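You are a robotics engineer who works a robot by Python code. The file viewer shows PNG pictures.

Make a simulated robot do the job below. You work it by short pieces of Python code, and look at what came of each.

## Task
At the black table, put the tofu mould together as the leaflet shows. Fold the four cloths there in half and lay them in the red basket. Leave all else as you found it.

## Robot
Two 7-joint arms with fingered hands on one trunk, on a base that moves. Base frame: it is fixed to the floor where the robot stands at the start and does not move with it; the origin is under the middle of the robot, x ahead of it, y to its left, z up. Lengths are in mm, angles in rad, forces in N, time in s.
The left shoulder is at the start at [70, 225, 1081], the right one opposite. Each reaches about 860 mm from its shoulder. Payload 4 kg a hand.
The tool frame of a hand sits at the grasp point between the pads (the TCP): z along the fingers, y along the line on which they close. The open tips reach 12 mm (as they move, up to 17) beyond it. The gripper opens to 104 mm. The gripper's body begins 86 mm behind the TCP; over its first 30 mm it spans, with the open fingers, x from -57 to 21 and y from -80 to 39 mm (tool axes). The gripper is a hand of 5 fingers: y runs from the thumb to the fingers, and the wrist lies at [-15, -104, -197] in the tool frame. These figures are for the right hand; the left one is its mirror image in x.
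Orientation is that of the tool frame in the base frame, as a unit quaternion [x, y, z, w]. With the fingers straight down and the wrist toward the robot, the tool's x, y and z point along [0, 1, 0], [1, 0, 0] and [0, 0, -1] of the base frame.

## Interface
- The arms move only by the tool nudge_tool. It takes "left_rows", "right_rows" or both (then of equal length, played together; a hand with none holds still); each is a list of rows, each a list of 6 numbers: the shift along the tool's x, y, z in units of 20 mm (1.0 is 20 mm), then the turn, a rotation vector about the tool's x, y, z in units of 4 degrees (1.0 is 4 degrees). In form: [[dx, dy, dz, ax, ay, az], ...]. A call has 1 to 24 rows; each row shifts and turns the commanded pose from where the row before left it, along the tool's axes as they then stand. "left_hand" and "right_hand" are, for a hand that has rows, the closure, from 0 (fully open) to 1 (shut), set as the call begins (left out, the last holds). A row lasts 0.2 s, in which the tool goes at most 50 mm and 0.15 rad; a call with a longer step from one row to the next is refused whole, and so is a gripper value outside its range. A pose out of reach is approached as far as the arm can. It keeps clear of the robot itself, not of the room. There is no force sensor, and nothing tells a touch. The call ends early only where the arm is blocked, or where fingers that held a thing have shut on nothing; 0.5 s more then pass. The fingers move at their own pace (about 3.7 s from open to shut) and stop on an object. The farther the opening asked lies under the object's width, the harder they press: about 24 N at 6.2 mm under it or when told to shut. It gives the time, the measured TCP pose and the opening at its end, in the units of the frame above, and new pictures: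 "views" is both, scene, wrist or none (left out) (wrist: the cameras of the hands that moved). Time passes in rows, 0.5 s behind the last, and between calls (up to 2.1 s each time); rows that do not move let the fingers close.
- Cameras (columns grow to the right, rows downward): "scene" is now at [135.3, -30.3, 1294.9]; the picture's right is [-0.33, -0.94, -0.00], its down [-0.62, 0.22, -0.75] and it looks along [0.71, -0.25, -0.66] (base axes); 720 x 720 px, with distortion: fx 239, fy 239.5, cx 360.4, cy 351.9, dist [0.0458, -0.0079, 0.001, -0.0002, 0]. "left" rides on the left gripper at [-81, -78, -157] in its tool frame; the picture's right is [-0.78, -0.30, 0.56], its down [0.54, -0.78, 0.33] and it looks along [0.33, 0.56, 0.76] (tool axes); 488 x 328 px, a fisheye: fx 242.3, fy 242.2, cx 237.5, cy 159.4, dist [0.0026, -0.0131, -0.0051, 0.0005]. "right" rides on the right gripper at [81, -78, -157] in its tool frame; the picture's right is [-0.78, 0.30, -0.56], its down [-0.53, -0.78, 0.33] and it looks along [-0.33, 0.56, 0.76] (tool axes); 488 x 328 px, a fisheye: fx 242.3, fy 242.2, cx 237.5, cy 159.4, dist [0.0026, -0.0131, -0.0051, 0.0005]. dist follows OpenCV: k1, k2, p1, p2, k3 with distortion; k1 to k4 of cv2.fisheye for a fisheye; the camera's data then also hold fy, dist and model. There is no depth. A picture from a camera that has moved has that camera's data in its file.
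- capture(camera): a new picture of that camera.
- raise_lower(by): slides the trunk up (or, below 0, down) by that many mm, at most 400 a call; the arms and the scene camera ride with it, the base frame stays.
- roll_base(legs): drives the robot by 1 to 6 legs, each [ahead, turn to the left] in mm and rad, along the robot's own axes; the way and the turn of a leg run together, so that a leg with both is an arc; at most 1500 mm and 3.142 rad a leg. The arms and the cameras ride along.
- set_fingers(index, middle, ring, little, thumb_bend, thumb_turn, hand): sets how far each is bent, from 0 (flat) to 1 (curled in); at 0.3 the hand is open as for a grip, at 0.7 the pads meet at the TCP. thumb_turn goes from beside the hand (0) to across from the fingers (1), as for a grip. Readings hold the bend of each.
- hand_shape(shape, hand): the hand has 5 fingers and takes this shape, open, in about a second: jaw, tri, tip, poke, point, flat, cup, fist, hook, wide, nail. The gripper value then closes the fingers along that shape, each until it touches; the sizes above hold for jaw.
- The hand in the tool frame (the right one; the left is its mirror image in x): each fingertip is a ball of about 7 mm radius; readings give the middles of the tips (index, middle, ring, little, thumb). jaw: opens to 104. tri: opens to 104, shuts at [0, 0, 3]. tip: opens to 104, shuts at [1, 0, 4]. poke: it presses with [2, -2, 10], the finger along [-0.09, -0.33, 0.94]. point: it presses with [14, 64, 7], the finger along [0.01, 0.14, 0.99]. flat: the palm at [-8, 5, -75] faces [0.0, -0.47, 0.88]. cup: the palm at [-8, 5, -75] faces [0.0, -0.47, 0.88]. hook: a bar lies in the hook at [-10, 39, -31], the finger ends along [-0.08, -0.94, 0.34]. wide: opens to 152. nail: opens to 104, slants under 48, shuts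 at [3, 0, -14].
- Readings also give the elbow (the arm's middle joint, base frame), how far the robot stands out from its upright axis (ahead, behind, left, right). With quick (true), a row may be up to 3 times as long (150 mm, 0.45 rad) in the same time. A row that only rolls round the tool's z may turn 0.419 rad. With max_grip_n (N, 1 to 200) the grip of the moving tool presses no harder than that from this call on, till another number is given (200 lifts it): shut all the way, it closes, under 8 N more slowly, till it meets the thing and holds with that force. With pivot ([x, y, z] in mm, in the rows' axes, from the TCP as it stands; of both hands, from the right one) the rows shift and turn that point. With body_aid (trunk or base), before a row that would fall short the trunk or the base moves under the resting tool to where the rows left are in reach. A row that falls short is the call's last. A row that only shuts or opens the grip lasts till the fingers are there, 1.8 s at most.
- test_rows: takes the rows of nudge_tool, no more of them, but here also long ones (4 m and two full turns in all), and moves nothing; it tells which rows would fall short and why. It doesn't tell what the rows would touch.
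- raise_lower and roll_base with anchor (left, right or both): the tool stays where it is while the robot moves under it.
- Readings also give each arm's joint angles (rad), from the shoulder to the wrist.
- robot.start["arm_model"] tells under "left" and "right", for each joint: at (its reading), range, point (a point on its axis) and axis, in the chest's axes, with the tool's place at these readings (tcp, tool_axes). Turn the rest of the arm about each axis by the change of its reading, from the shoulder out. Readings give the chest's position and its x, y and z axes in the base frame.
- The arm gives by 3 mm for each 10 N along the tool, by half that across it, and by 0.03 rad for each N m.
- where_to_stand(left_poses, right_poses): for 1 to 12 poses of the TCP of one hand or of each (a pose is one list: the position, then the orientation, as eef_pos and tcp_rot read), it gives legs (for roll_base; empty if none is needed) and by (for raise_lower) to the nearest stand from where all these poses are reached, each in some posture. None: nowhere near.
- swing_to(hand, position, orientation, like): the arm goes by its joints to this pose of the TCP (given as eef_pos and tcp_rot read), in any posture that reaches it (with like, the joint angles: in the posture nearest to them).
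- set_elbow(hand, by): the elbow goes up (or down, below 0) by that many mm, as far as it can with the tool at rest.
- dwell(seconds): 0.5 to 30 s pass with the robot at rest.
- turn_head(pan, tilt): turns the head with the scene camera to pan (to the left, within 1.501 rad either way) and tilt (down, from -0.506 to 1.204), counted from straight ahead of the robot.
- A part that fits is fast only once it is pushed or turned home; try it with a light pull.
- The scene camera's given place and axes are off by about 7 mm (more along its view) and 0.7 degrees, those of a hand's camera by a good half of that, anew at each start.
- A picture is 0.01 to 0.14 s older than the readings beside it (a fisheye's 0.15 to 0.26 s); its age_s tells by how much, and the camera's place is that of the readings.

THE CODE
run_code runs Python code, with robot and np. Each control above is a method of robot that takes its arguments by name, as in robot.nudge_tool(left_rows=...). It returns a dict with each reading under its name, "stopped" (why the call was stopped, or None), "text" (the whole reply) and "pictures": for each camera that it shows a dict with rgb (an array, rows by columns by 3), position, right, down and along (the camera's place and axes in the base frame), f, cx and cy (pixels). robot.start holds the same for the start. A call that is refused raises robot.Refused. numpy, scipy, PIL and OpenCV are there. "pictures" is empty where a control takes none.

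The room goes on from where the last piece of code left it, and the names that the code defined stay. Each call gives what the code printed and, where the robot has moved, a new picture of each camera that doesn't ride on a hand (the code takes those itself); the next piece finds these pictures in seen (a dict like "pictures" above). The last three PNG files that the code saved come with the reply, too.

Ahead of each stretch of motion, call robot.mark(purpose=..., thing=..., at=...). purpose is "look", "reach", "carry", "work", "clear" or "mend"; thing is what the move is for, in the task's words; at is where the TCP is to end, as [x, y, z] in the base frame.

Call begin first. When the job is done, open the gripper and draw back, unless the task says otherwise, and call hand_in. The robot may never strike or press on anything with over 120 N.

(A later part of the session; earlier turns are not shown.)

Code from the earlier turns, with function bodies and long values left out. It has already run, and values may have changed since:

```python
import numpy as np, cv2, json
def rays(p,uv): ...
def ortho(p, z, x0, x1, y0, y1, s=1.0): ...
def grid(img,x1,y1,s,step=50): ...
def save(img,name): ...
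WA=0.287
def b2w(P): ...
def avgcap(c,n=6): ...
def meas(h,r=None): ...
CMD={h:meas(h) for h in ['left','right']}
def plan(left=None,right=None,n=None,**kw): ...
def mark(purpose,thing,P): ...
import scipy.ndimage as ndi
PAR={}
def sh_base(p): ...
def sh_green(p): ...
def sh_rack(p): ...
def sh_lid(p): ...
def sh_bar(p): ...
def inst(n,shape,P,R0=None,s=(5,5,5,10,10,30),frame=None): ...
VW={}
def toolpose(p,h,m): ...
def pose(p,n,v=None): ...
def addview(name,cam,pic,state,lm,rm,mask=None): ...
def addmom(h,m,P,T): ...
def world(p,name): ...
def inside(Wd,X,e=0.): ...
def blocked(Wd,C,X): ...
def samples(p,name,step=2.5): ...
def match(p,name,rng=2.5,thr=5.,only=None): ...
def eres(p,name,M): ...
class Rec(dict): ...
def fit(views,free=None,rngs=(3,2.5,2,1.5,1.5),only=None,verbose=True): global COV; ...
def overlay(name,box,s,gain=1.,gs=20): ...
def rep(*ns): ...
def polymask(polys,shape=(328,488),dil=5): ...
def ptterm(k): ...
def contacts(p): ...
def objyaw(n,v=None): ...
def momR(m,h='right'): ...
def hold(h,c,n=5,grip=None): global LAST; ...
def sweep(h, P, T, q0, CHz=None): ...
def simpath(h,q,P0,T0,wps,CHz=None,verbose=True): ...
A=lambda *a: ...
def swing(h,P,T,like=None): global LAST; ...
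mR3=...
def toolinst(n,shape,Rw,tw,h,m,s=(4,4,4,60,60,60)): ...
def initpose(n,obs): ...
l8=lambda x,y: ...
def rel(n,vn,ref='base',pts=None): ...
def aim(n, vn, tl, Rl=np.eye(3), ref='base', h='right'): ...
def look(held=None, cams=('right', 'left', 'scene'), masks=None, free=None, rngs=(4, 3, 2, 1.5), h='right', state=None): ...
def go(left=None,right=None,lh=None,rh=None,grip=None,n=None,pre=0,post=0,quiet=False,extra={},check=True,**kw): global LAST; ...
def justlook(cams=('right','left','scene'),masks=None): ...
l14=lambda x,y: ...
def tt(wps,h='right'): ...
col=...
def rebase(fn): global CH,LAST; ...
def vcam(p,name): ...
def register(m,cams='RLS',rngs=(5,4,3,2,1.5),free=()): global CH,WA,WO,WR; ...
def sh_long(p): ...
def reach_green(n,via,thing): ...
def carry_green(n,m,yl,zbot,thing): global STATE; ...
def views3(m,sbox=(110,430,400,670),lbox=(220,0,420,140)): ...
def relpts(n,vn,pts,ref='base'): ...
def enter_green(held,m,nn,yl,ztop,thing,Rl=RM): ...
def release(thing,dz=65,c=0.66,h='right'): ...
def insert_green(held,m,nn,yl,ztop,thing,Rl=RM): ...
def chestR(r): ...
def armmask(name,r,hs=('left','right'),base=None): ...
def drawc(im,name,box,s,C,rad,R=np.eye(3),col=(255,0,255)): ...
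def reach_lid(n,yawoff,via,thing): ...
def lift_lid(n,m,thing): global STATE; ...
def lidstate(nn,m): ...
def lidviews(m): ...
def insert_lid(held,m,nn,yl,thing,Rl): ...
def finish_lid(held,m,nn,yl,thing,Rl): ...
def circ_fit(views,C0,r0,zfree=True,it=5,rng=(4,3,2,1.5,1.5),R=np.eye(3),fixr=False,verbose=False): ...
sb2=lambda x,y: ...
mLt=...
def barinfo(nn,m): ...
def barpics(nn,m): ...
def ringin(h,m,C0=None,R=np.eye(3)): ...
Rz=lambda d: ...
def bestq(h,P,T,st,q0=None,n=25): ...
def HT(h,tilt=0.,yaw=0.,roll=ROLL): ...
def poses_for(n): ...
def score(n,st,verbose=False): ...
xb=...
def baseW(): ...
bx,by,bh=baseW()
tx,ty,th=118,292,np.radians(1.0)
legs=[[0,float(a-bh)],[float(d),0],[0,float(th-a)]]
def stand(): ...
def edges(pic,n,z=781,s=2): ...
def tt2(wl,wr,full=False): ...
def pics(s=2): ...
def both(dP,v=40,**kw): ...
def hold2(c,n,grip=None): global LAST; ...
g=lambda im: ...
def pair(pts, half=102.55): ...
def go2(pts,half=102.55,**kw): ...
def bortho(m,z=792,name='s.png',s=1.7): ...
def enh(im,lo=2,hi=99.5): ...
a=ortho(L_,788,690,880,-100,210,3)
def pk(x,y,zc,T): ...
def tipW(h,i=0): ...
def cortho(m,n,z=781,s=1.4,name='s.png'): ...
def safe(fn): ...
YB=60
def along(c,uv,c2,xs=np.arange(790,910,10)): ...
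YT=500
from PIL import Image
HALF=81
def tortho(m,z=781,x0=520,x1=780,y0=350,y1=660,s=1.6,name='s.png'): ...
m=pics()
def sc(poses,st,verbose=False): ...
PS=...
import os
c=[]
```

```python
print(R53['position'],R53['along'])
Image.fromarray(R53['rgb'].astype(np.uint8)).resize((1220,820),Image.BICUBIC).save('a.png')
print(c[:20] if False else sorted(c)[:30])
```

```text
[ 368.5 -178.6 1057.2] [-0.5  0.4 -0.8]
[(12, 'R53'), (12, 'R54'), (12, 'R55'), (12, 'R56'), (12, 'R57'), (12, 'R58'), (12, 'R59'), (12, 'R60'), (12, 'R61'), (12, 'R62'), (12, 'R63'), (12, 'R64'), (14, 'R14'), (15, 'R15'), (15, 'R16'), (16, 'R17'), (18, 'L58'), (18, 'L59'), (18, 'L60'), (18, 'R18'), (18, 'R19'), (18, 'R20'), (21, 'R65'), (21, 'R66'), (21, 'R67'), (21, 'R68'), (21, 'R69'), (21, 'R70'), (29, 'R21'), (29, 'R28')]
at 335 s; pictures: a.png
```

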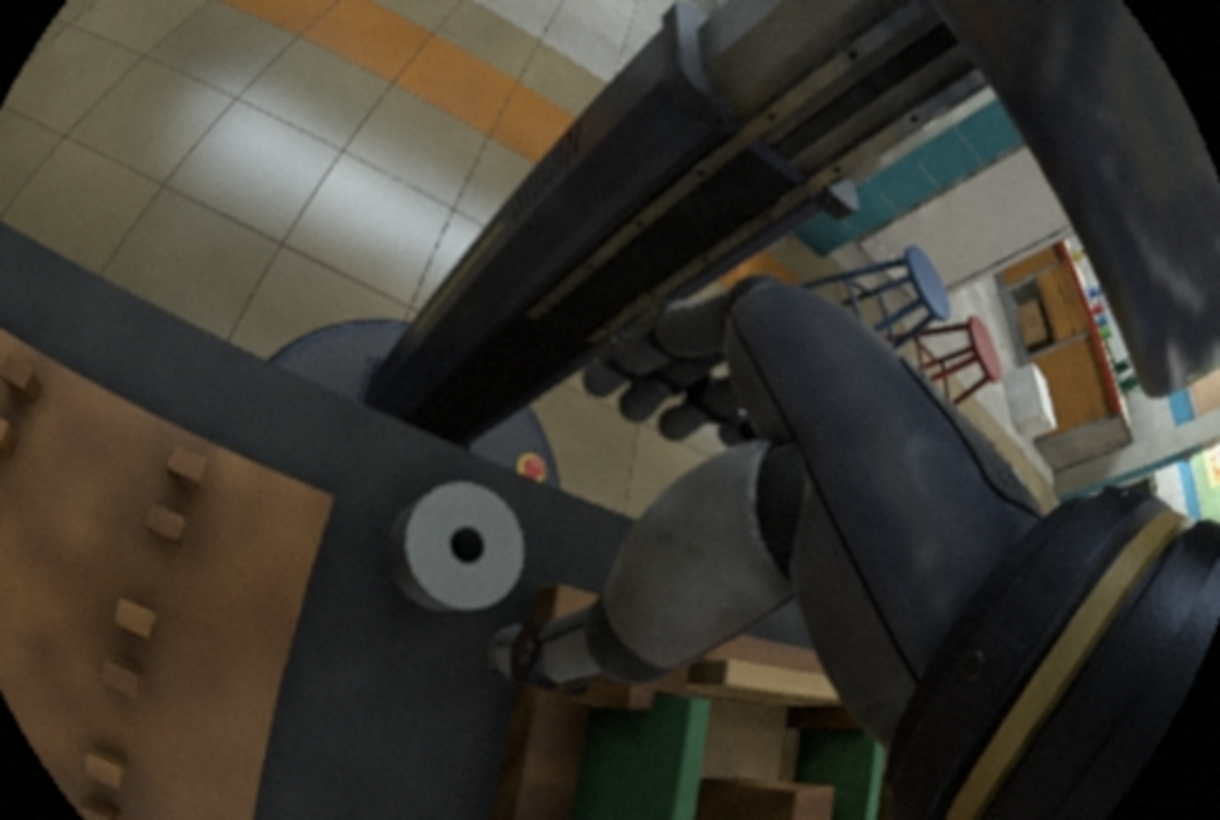

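```python
print(col if np.size(col)<40 else np.shape(col))
for k in ('R14','L58','R18'):
    p=globals()[k]; print(k,p['position'])
save(np.hstack([np.array(Image.fromarray(globals()[k]['rgb'].astype(np.uint8)).resize((732,492),Image.BICUBIC)) for k in ('R14','L58')]),'a.png')
def azim(p,uv):
    d=rays(p,np.array(uv,float)); return np.degrees(np.arctan2(d[:,1],d[:,0])), d[:,2]
print(azim(R53,np.array([[405,425],[735,125],[465,440],[835,215],[370,395],[670,20]])/2.5))
```

```text
(0, 255, 255)
R14 [ 431.2   55.1 1100.2]
L58 [ 508.6  270.5 1096.4]
R18 [435.6  40.6 997.9]
(array([156.1, 155.5, 145.5, 142.5, 166.3, 167.3]), array([-0.9, -0.4, -0.9, -0.4, -0.9, -0.3]))
at 335 s; pictures: a.png
```

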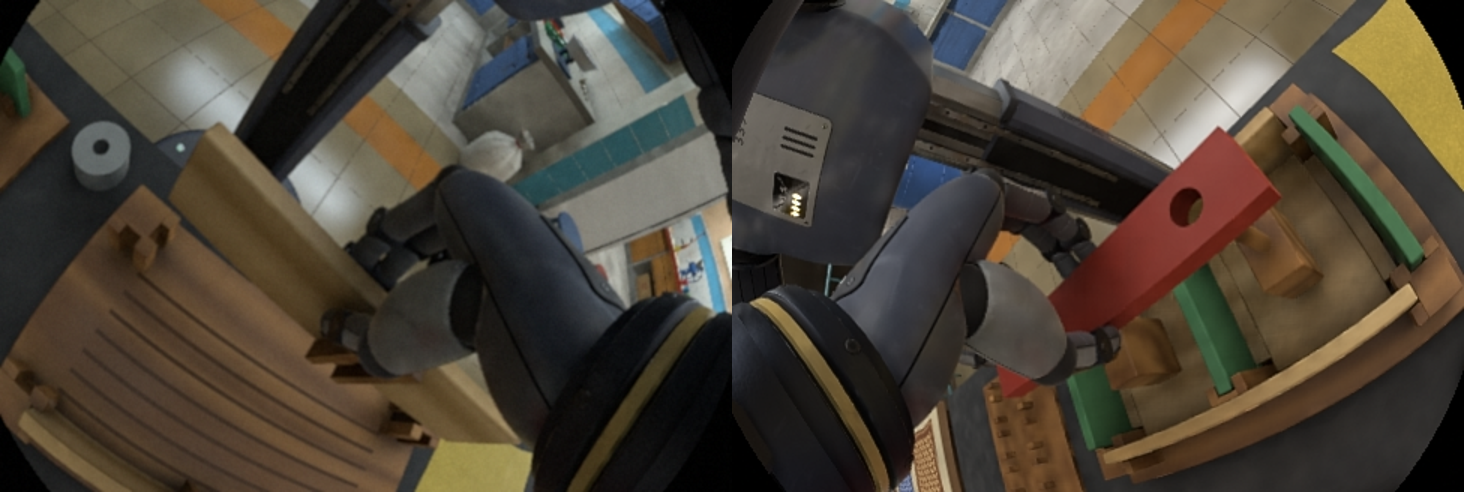

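```python
mark('clear','yellow cloth',A(670,YT-20,935))
ROLL=12.5
go2([(670,YT-20,935,-3,0,200)],HALF)
bx,by,bh=baseW(); tx,ty,th=190,445,np.radians(-22)
a=np.arctan2(ty-by,tx-bx); legs=[[0,float(a-bh)],[float(np.hypot(tx-bx,ty-by)),0],[0,float(th-a)]]; print(legs)
mark('mend','blue cloth',A(715,YB,900))
r=rebase(lambda: robot.roll_base(legs=legs))
m=justlook(masks={'left':mLt,'right':mR3}); register(m,rngs=(10,8,6,4,3,2,1.5))
print(baseW(),stand(),CMD['left'][0],CMD['right'][0])
m=pics(); bortho(m)
```

```text
Traceback (most recent call last):
  File "code167", line 3, in <module>
    go2([(670,YT-20,935,-3,0,200)],HALF)
    ~~~^^^^^^^^^^^^^^^^^^^^^^^^^^^^^^^^^
  File "code122", line 10, in go2
    wl,wr=pair(pts,half); return go(left=wl,right=wr,**kw)
                                 ~~^^^^^^^^^^^^^^^^^^^^^^^
  File "code33", line 19, in go
    r=robot.nudge_tool(**a,**extra); LAST=dict(r)
Refused: row 1 steps farther than a row can; nothing moved
at 335 s; pictures: scene
```

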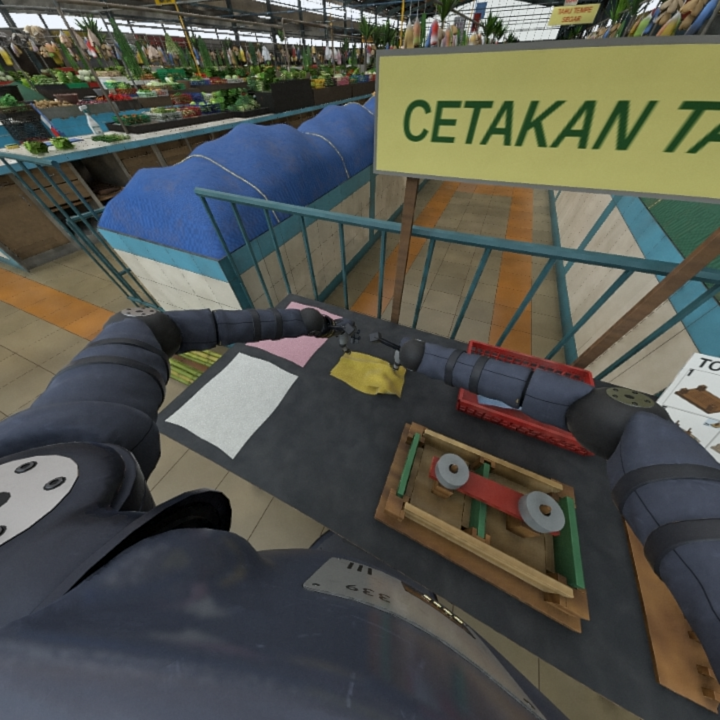

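```python
mark('clear','yellow cloth',A(670,YT-20,935))
ROLL=12.5
go2([(670,YT-20,935,-3,0,40)],HALF)
bx,by,bh=baseW(); tx,ty,th=190,445,np.radians(-22)
a=np.arctan2(ty-by,tx-bx); legs=[[0,float(a-bh)],[float(np.hypot(tx-bx,ty-by)),0],[0,float(th-a)]]; print(legs)
mark('mend','blue cloth',A(715,YB,900))
r=rebase(lambda: robot.roll_base(legs=legs))
m=justlook(masks={'left':mLt,'right':mR3}); register(m,rngs=(10,8,6,4,3,2,1.5))
print(baseW(),stand(),CMD['left'][0],CMD['right'][0])
m=pics(); bortho(m)
```

```text
t 337.0 stopped None
left P [672.1 562.  935.1] err [2.1 1.  0.1] rot err(deg,W) [0.17, -0.1, -0.04] open 34.2 q [1.32, 1.04, -1.6, 1.81, 0.93, -0.75, 1.03] elbow [ 317.  805. 1185.]
right P [670.6 398.1 934.1] err [ 0.6 -0.9 -0.9] rot err(deg,W) [-0.05, -0.0, -0.14] open 35.7 q [1.4, 0.22, -1.7, 1.62, 0.66, -1.23, 1.76] elbow [ 513.   38. 1171.]
[[0, 0.9932436352307791], [175.30427967011363, 0], [0, -1.4425969944781118]]
None [420.6, -358.9, -0.026] [ 189.   440.9 1230.8]
Traceback (most recent call last):
  File "code169", line 8, in <module>
    m=justlook(masks={'left':mLt,'right':mR3}); register(m,rngs=(10,8,6,4,3,2,1.5))
                                                ~~~~~~~~^^^^^^^^^^^^^^^^^^^^^^^^^^^
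  File "code47", line 14, in register
    fit(vs,free=['odo'],rngs=rngs); fit(vs,free=['odo','n_right_'+m,'n_left_'+m,'n_S'+m]+list(free),rngs=(2,1.5))
    ~~~^^^^^^^^^^^^^^^^^^^^^^^^^^^
ValueError: zero-size array to reduction operation maximum which has no identity
at 345 s; pictures: scene
```

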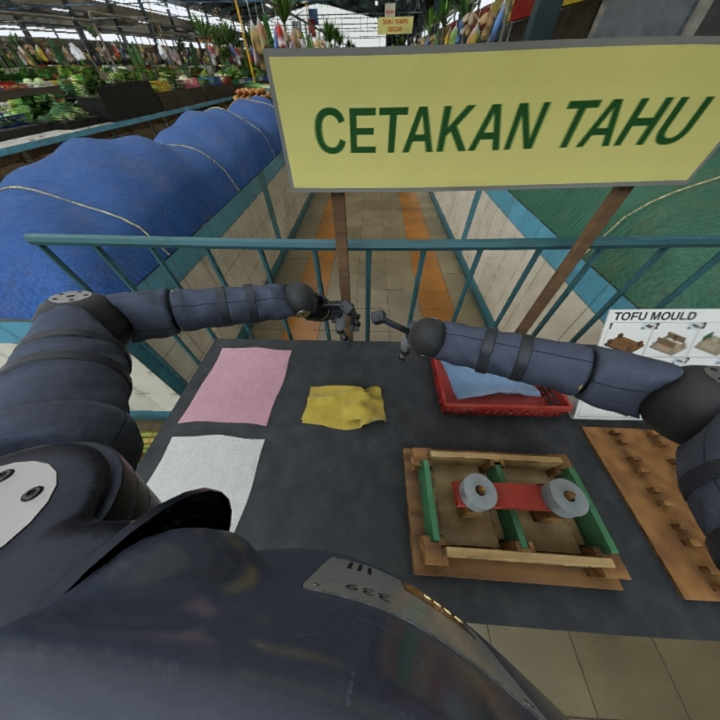

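```python
for c in 'RL': VW[c+m]['odo']=False
try:
    register(m,cams='S',rngs=(10,8,6,4,3,2,1.5))
except Exception as e:
    import traceback; traceback.print_exc()
print(baseW(),stand(),CMD['left'][0],CMD['right'][0])
m=pics()
a=grid(ortho(vcam(PAR,'S'+m),781,250,930,-120,1000,1.2),930,1000,1.2); save(a,'s.png')
```

```text
{'S111': (470, 0.27)}
{'S111': (470, 0.27)}
odo.x=-3.22(0.66) odo.y=6.33(0.74) odo.c=-11.44(1.40) 
 n_right_111 [0. 0. 0. 0. 0. 0.] +- [0 0 0 0 0 0] 
 n_left_111 [0. 0. 0. 0. 0. 0.] +- [0 0 0 0 0 0] 
 n_S111 [-0.   0.1  0.1 -0.1 -0.2  0.2] +- [0.4 0.4 0.4 0.8 0.8 0.8] 
(np.float64(187.36478814548437), np.float64(445.57323047357755), np.float64(-0.3210628350675782)) (np.float64(185.77110036924086), np.float64(447.20729267308286), np.float64(-18.395545407877076), np.float64(1230.7999999999997)) [814.6 483.7 935.2] [750.7 333.4 934.4]
at 345 s; pictures: l.png, r.png, s.png
```

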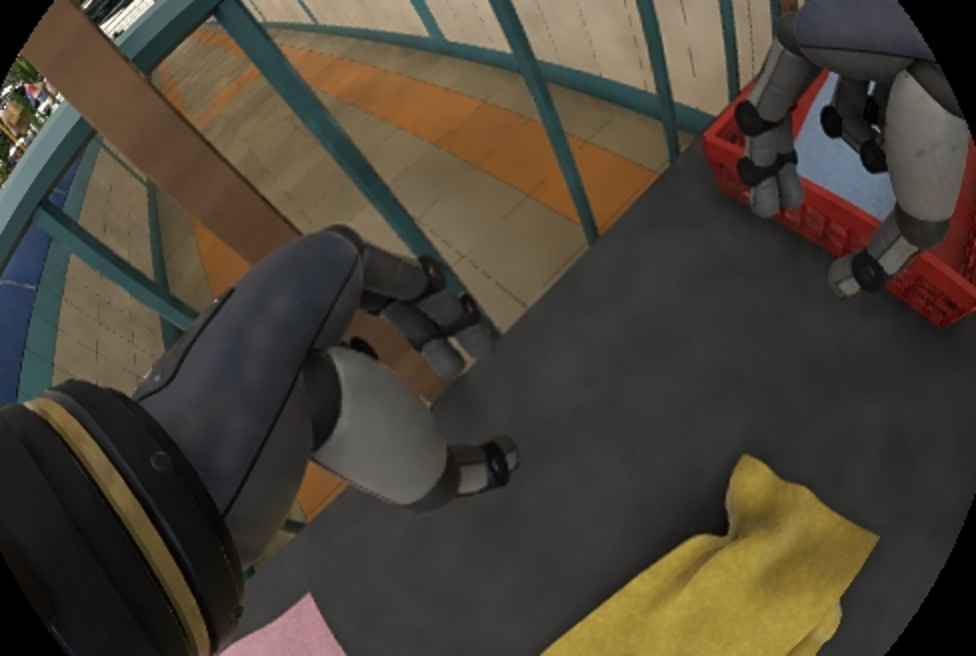

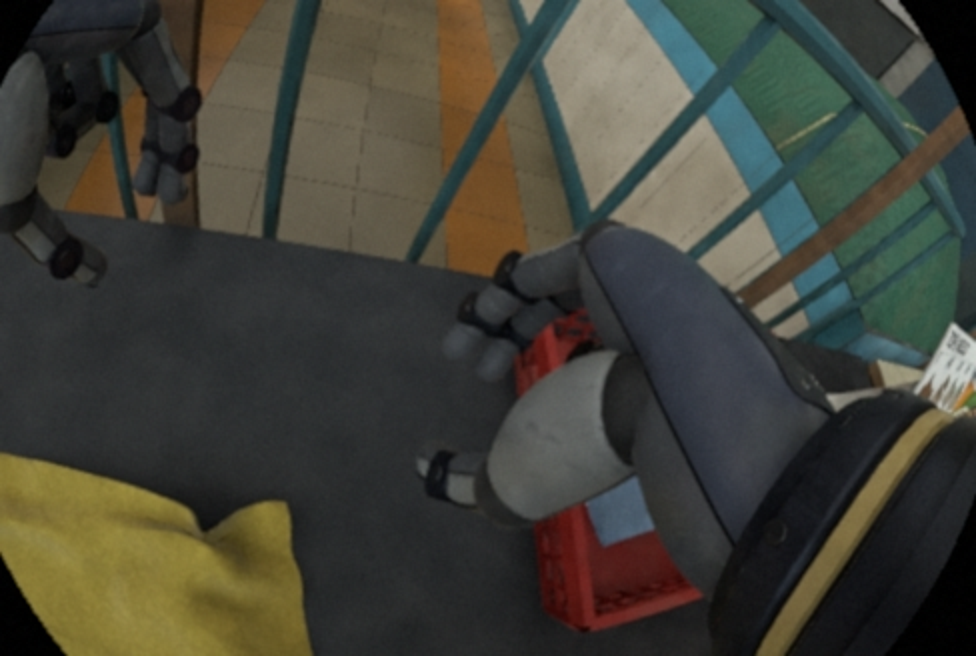

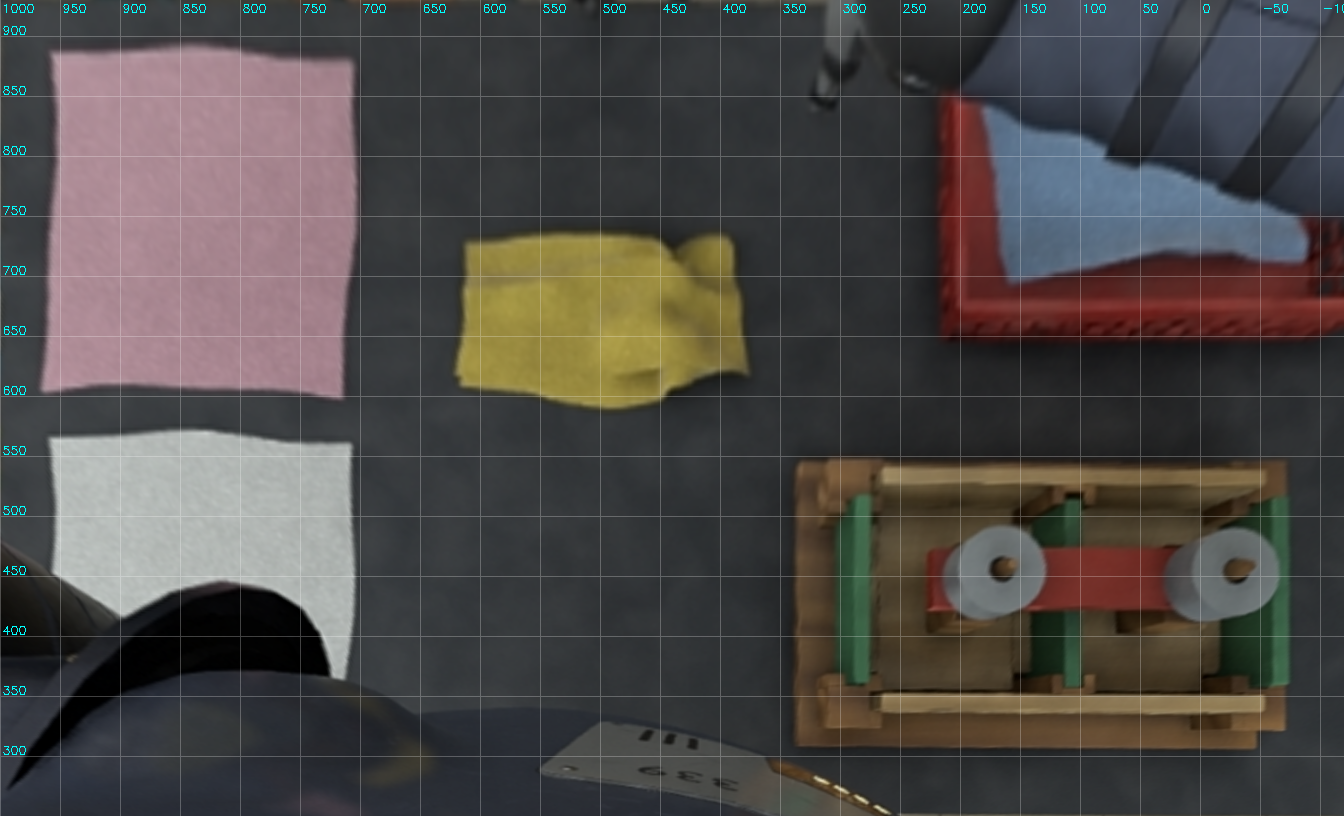

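```python
def pair2(pts,half,toe=12.,roll=2.):
    # like pair, but the hands are turned inward by toe so that the cameras clear each other
    wl=[];wr=[]
    for p in pts:
        d=Rz(p[4])@A(0,half,0); C=A(*p[:3]); v=tuple(p[5:6])
        wl.append((C+d,HT('left',p[3],p[4]-toe,roll))+v); wr.append((C-d,HT('right',p[3],p[4]+toe,roll))+v)
    return wl,wr
for toe,roll in ((12,3),(15,2),(8,6)):
    wl,wr=pair2([(716,53,900,-4,7),(716,53,798,-4,7),(770,56,850,-12,3),(820,60,900,-20,0),(735,60,815,-8,0)],90.5,toe,roll)
    print(toe,roll); tt2(wl,wr)
    print([ (w[0]+w[1]@A(s*81,-78,-157)).round() for w,s in ((wl[1],-1),(wr[1],1))])
st=stand()
for dz in (0,-45):
    print(dz,sc(PS,(st[0],st[1],st[2],st[3]+dz)))
```

```text
12 3
20 every row is in reach
[array([610.,  78., 953.]), array([619.,   3., 953.])]
15 2
20 every row is in reach
[array([606.,  80., 952.]), array([616.,  -0., 952.])]
8 6
20 every row is in reach
[array([615.,  80., 957.]), array([624.,   2., 957.])]
0 [0.29, 0.3, 0.34, 0.21, 0.33, 0.47, -1.06, -0.47]
-45 [0.32, 0.33, 0.34, 0.27, 0.31, 0.42, -1.14, -0.5]
at 345 s; pictures: scene
```

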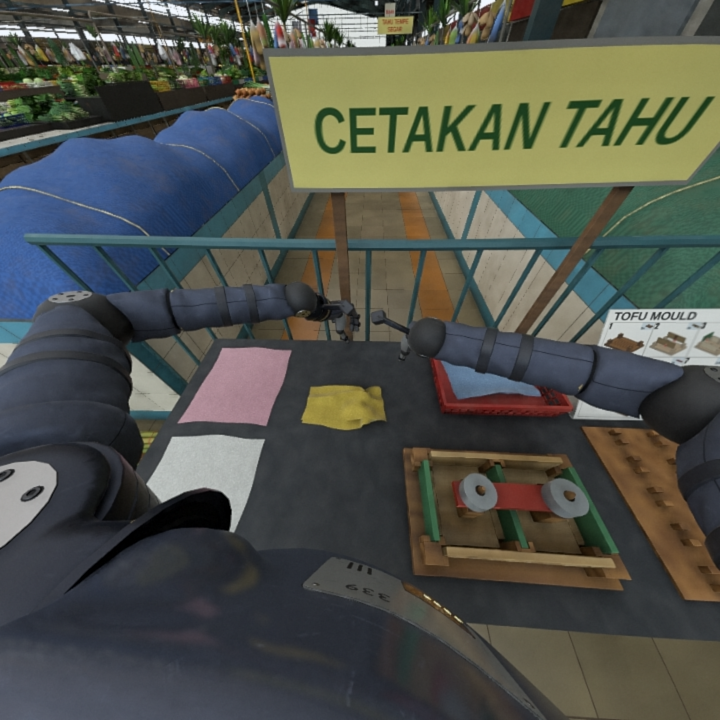

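```python
TOE,RO=13.,3.
def go3(pts,half,**kw):
    wl,wr=pair2(pts,half,TOE,RO); return go(left=wl,right=wr,**kw)
mark('mend','blue cloth',A(720,53,870))
wl,wr=pair2([(735,130,925,-4,4),(720,53,870,-4,7)],92,TOE,RO)
# check the gap between the two hand cameras on the way
hs,ps,rows,N=plan(left=wl,right=wr)
print(min(np.linalg.norm((a[0]+a[1]@A(-81,-78,-157))-(b[0]+b[1]@A(81,-78,-157))) for a,b in zip(ps['left'],ps['right'])))
go(left=wl,right=wr,post=2)
m=pics(); bortho(m)
```

```text
67.69209136351253
t 347.5 stopped None
left P [708.3 144.6 869.4] err [-0.5  0.3 -0.6] rot err(deg,W) [0.15, -0.15, -0.07] open 34.2 q [1.21, -0.12, -1.64, 1.15, 0.52, -1.38, 1.67] elbow [ 592.  487. 1115.]
right P [731.5 -38.4 869.8] err [ 0.2 -0.  -0.2] rot err(deg,W) [0.03, -0.15, -0.04] open 35.7 q [1.27, 0.79, -1.61, 1.05, 2.01, -0.64, -0.69] elbow [ 336.  -72. 1157.]
at 347 s; pictures: scene, l.png, r.png, s.png
```

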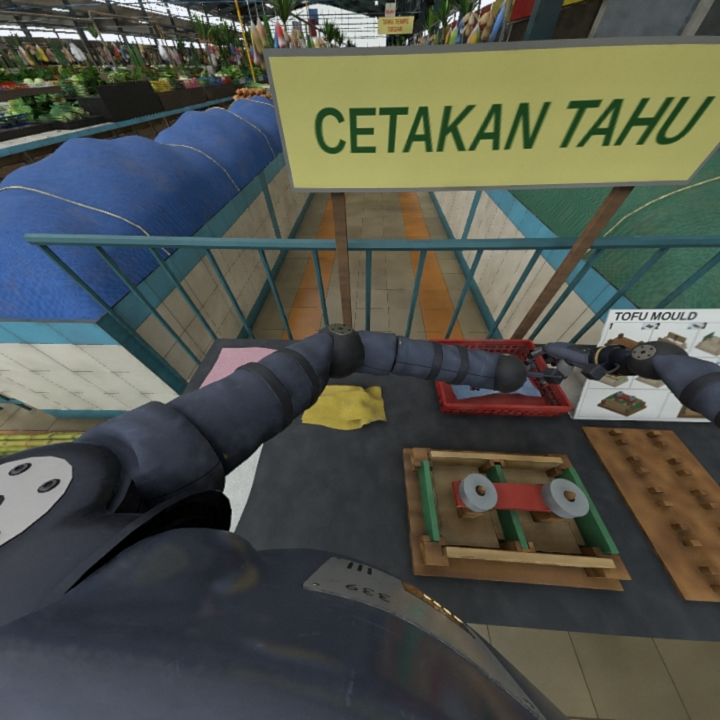

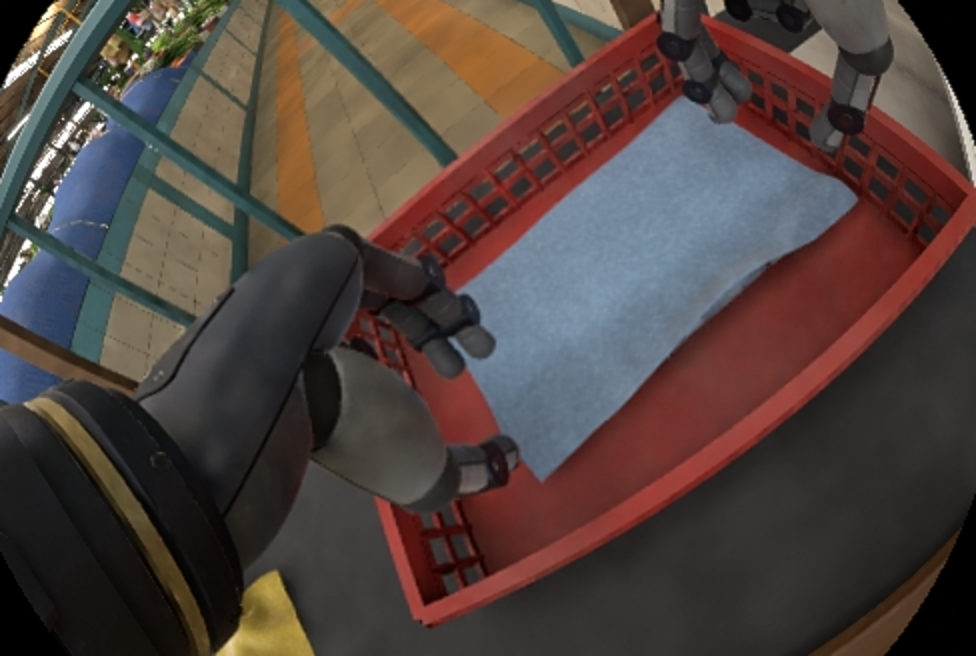

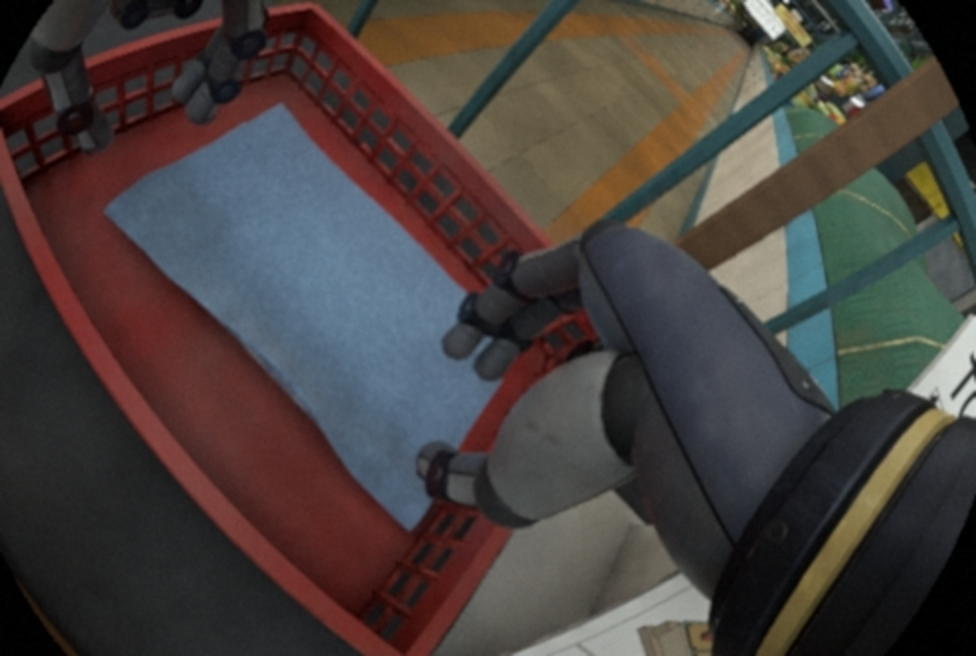

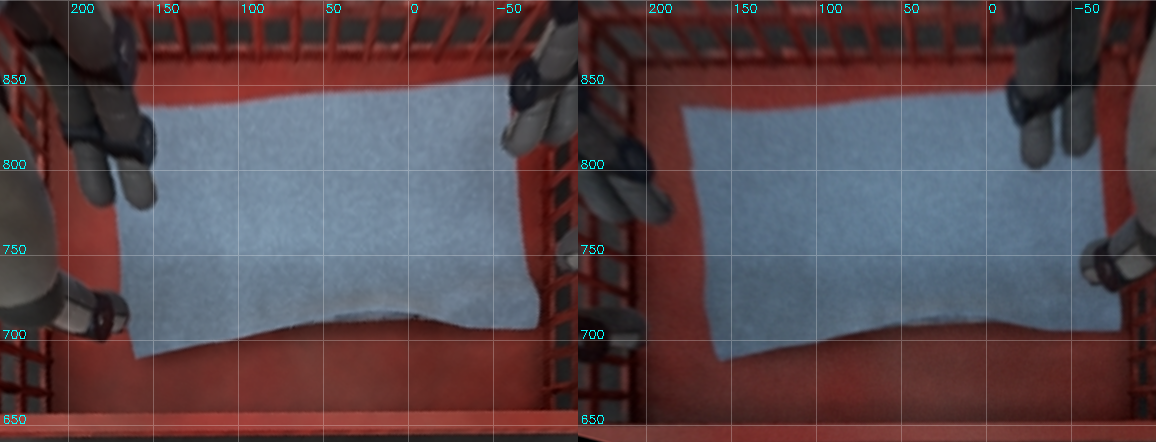

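```python
pL_,_=avgcap('left',12); pR_,_=avgcap('right',12)
vl=dict(vcam(PAR,'L'+m)); vr=dict(vcam(PAR,'R'+m)); vl['rgb']=pL_['rgb']; vr['rgb']=pR_['rgb']
outs=[]
for v in (vl,vr):
    im=ortho(v,789,670,880,-100,200,2.6).astype(float); gch=im[...,2]
    mk=(im[...,2]>im[...,0]+10); lo,hi=np.percentile(ndi.gaussian_filter(gch,2)[mk],[4,99.5])
    e=np.clip((ndi.gaussian_filter(gch,1.2)-lo)/(hi-lo),0,1)*255
    outs.append(grid(np.dstack([e,e,e]).astype(np.uint8),880,200,2.6))
save(np.hstack(outs),'a.png')
save(np.hstack([grid(ortho(v,789,670,880,-100,200,2.6),880,200,2.6) for v in (vl,vr)]),'b.png')
```

```text
at 347 s; pictures: a.png, b.png
```

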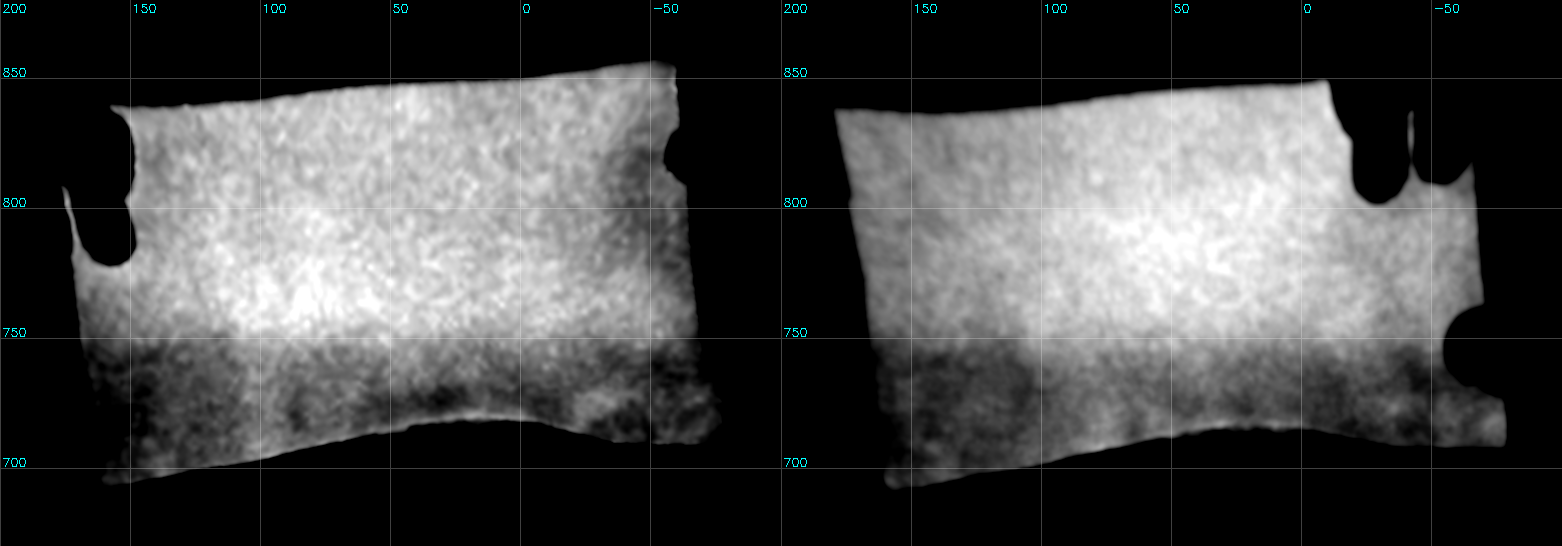

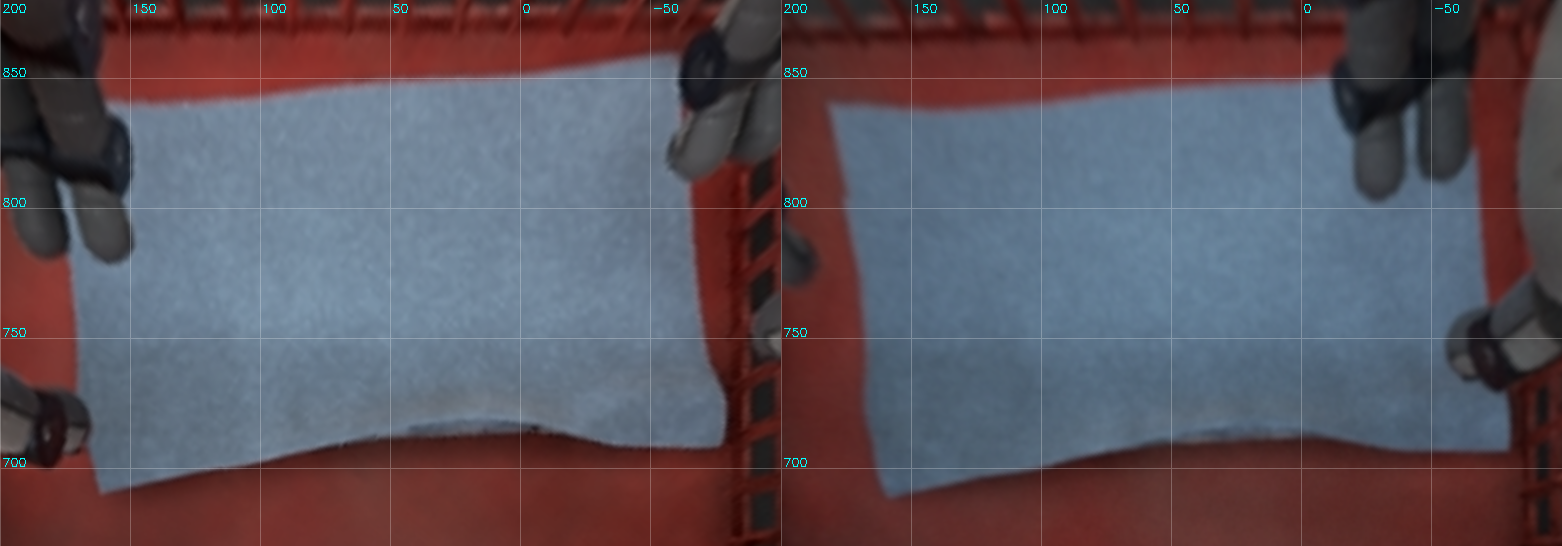

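```python
PLb=A(709,137,799.5); PRb=A(722.5,-38,799.5)
TLb=HT('left',-2.5,-10,3); TRb=HT('right',-2.5,16,3)
mark('mend','blue cloth',(PLb+PRb)/2)
go(left=[(PLb+A(0,0,14),TLb,22),(PLb,TLb,7)],right=[(PRb+A(0,0,14),TRb,22),(PRb,TRb,7)],post=2)
for h in ('left','right'): print(h,[tipW(h,i).round(1) for i in (0,1,4)])
m=pics(); bortho(m)
```

```text
t 349.1 stopped None
left P [709.2 137.3 799.1] err [ 0.2  0.3 -0.4] rot err(deg,W) [0.16, -0.04, 0.06] open 34.2 q [1.08, -0.17, -1.63, 0.96, 0.43, -1.19, 1.59] elbow [ 568.  478. 1076.]
right P [723.5 -38.1 799.2] err [ 1.  -0.1 -0.3] rot err(deg,W) [-0.26, 0.01, -0.0] open 35.7 q [1.17, 0.72, -1.64, 0.96, 2.02, -0.53, -0.68] elbow [ 344.  -57. 1127.]
left [array([731.5, 125.6, 797.1]), array([732.9, 142.2, 795.9]), array([684.2, 140.4, 794.6])]
right [array([744.1, -22.3, 796.7]), array([749. , -39.6, 795.7]), array([699.7, -44.3, 795.5])]
at 349 s; pictures: scene, l.png, r.png, s.png
```

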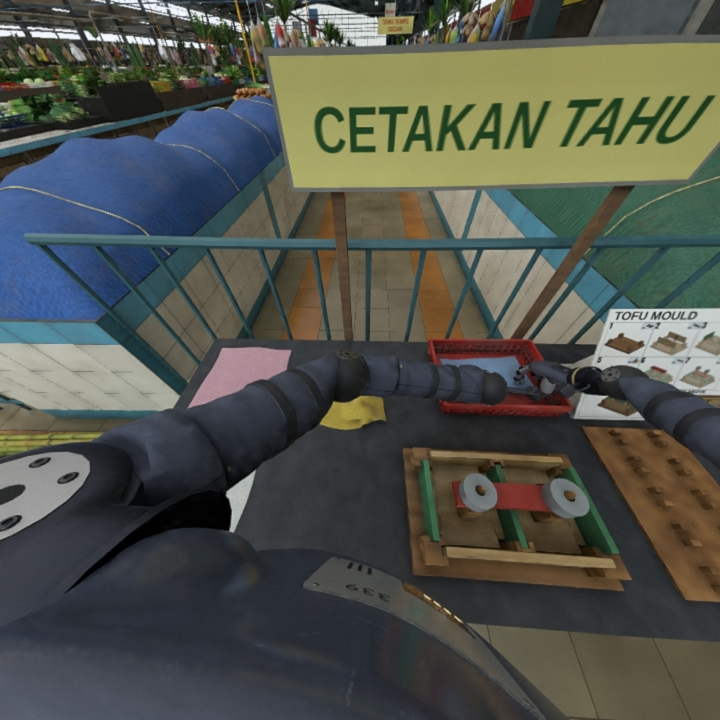

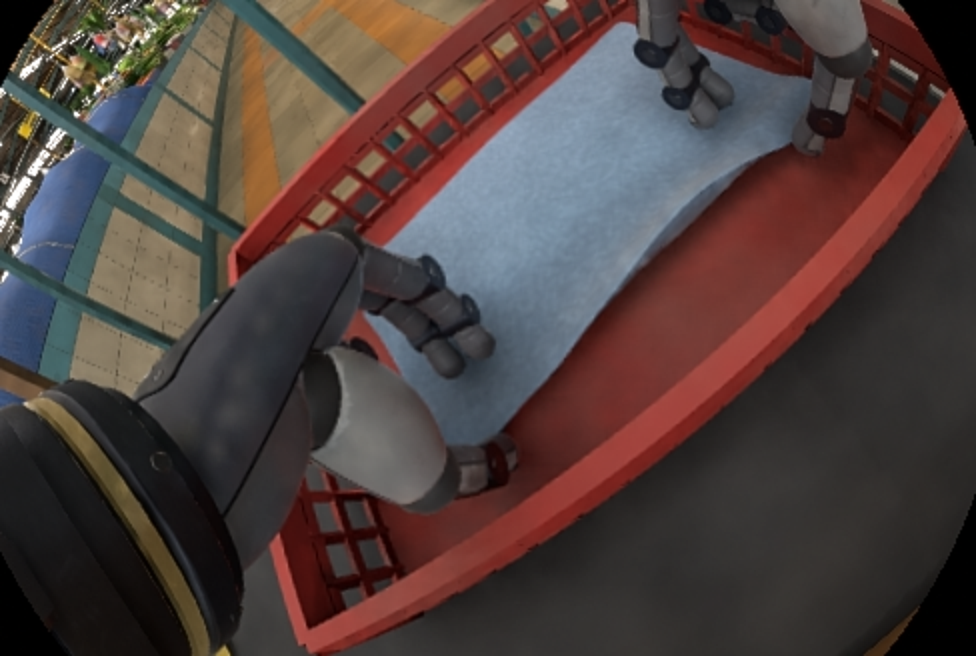

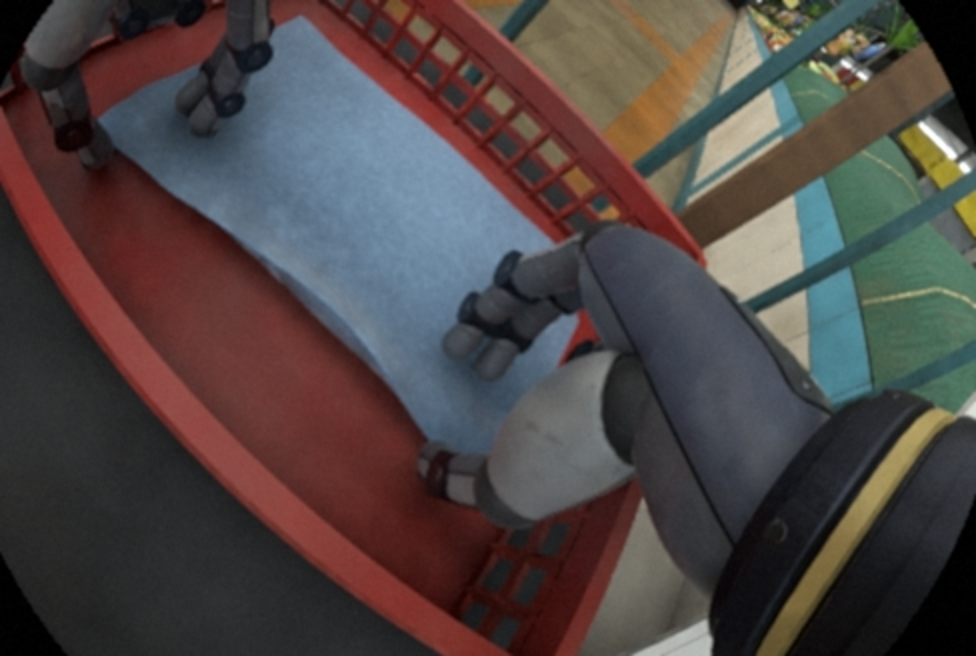

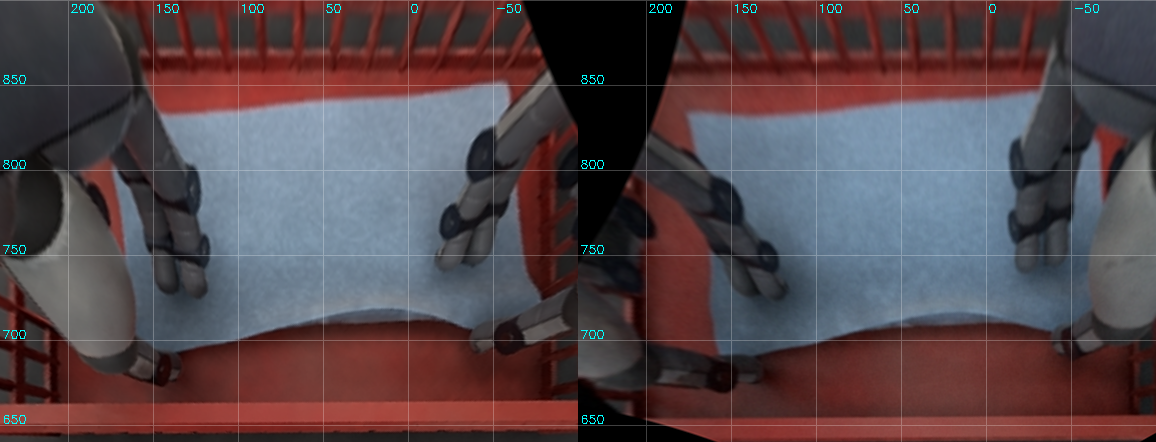

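```python
both(A(1,0,-4),4,post=1)
for h in ('left','right'): print(h,[tipW(h,i).round(1) for i in (0,1,4)])
```

```text
t 349.8 stopped None
left P [709.4 136.4 797.3] err [-0.6 -0.6  1.8] rot err(deg,W) [0.05, 0.15, -0.11] open 34.5 q [1.07, -0.18, -1.63, 0.94, 0.43, -1.18, 1.58] elbow [ 566.  477. 1075.]
right P [723.1 -38.  797. ] err [-0.4 -0.   1.5] rot err(deg,W) [-0.26, 0.01, 0.05] open 35.7 q [1.16, 0.72, -1.63, 0.95, 2.02, -0.53, -0.7] elbow [ 345.  -55. 1124.]
left [array([731.7, 124.6, 795.3]), array([733.2, 141.2, 794. ]), array([684.4, 139.6, 792.8])]
right [array([743.7, -22.2, 794.5]), array([748.7, -39.5, 793.5]), array([699.7, -44.6, 792.6])]
at 350 s; pictures: scene
```

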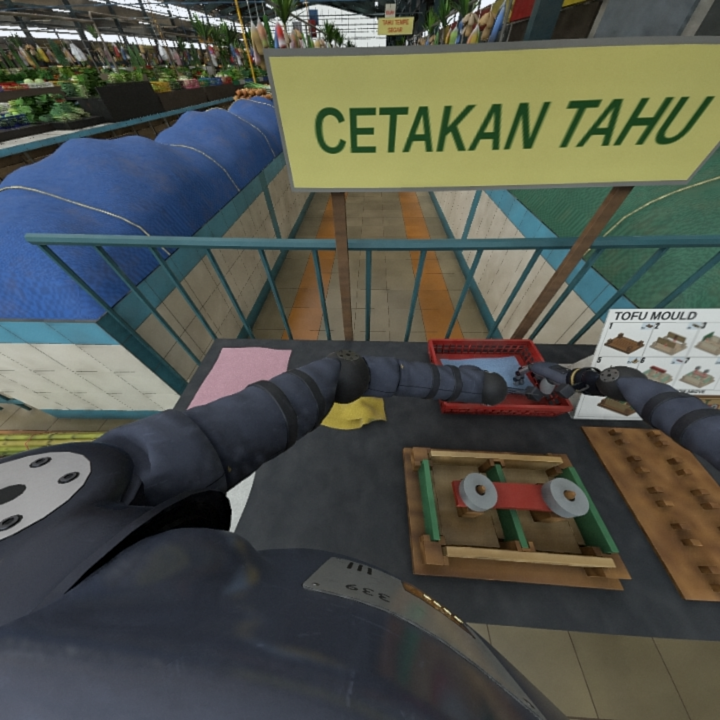

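```python
r=hold2(1.0,8)
if r['stopped']:
    for h in ('left','right'): CMD[h]=meas(h)
m=pics(); bortho(m,787)
```

```text
t 353.4 stopped None
left P [708.9 135.8 797.6] err [-1.1 -1.2  2.1] rot err(deg,W) [-0.15, 0.03, -0.11] open 0.0 q [1.07, -0.18, -1.63, 0.94, 0.43, -1.18, 1.58] elbow [ 566.  477. 1075.]
right P [724.3 -35.8 798.7] err [0.8 2.2 3.2] rot err(deg,W) [0.06, -0.16, 0.15] open 0.0 q [1.16, 0.71, -1.63, 0.95, 2.02, -0.53, -0.7] elbow [ 346.  -55. 1124.]
[[-10.6, 2.5, 4.3], [10.4, -3.6, 0.9], [25.1, -4.3, -65.1], [36.9, -5.6, -70.1], [-2.6, -8.7, 3.5]] [[10.4, 2.1, 3.7], [-9.1, 1.9, 4.1], [-24.4, -4.3, -65.5], [-37.2, -5.2, -70.6], [0.4, -9.2, 4.0]]
at 353 s; pictures: scene, l.png, r.png, s.png
```

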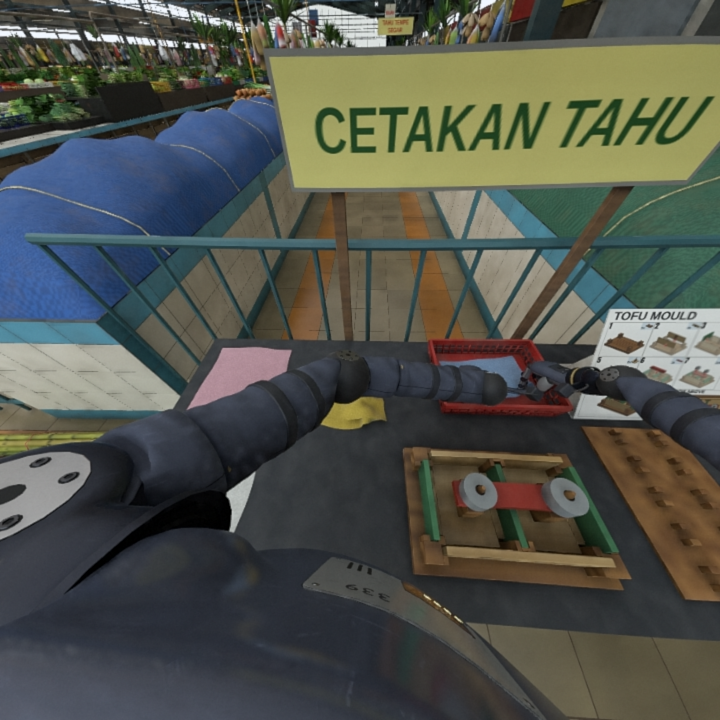

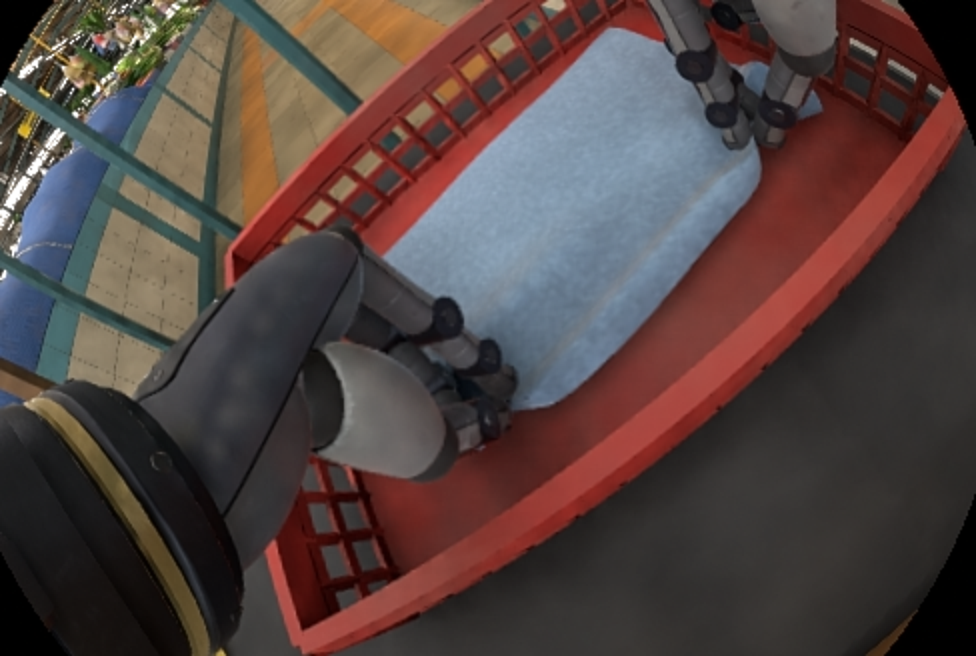

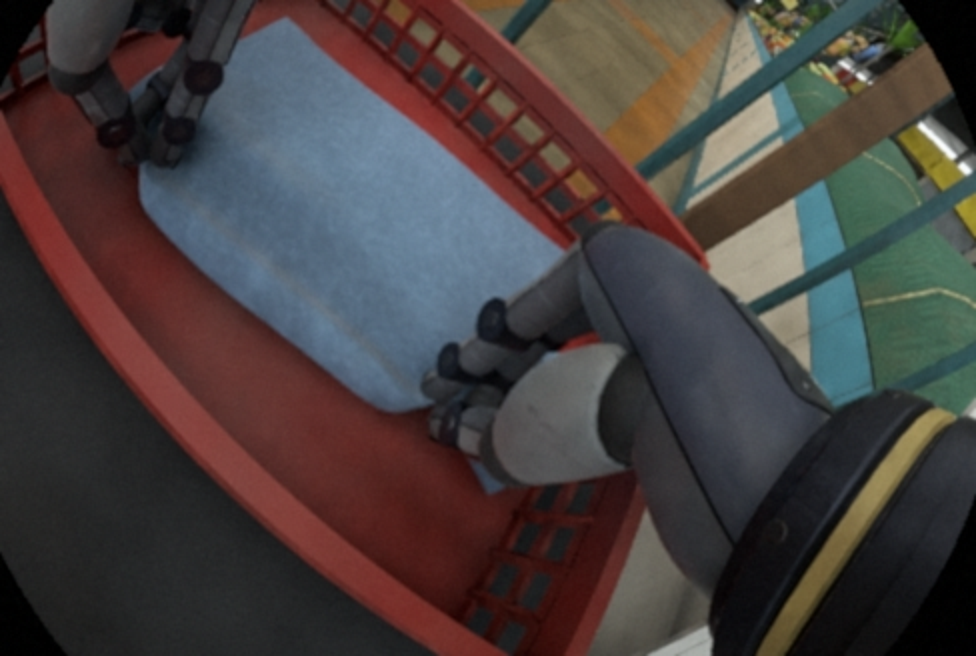

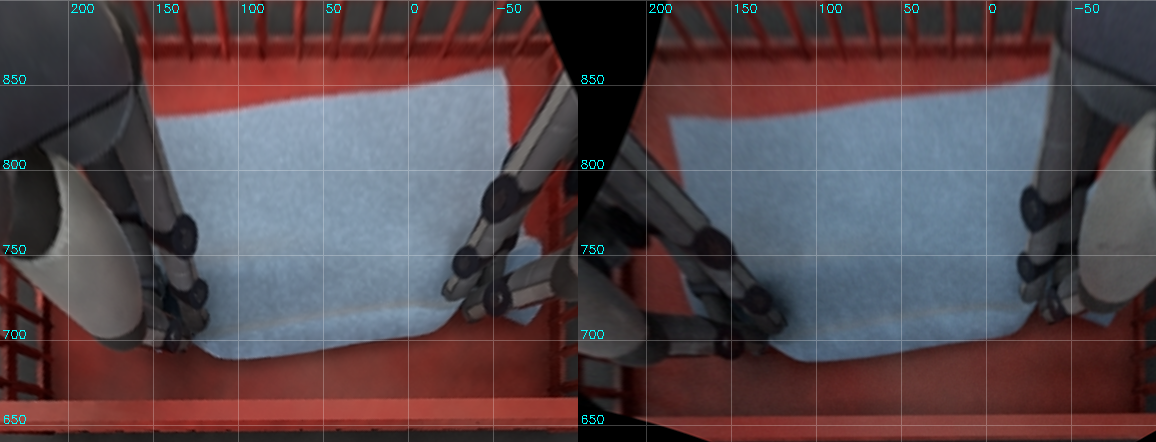

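```python
mark('mend','blue cloth',A(745,52,835))
go(left=[(A(733,141,835),HT('left',-6,-11,3),14)],right=[(A(750,-34,835),HT('right',-6,15,3),14)],post=2)
m=pics(); bortho(m,787)
```

```text
t 355.0 stopped None
left P [733.2 140.5 834.6] err [ 0.2 -0.5 -0.4] rot err(deg,W) [-0.12, -0.15, 0.26] open 0.0 q [1.13, -0.12, -1.62, 1.03, 0.42, -1.21, 1.58] elbow [ 584.  489. 1092.]
right P [750.3 -33.6 834.9] err [ 0.3  0.4 -0.1] rot err(deg,W) [-0.23, 0.17, -0.08] open 0.0 q [1.21, 0.71, -1.61, 0.96, 2.0, -0.53, -0.64] elbow [ 351.  -56. 1137.]
at 355 s; pictures: scene, l.png, r.png, s.png
```

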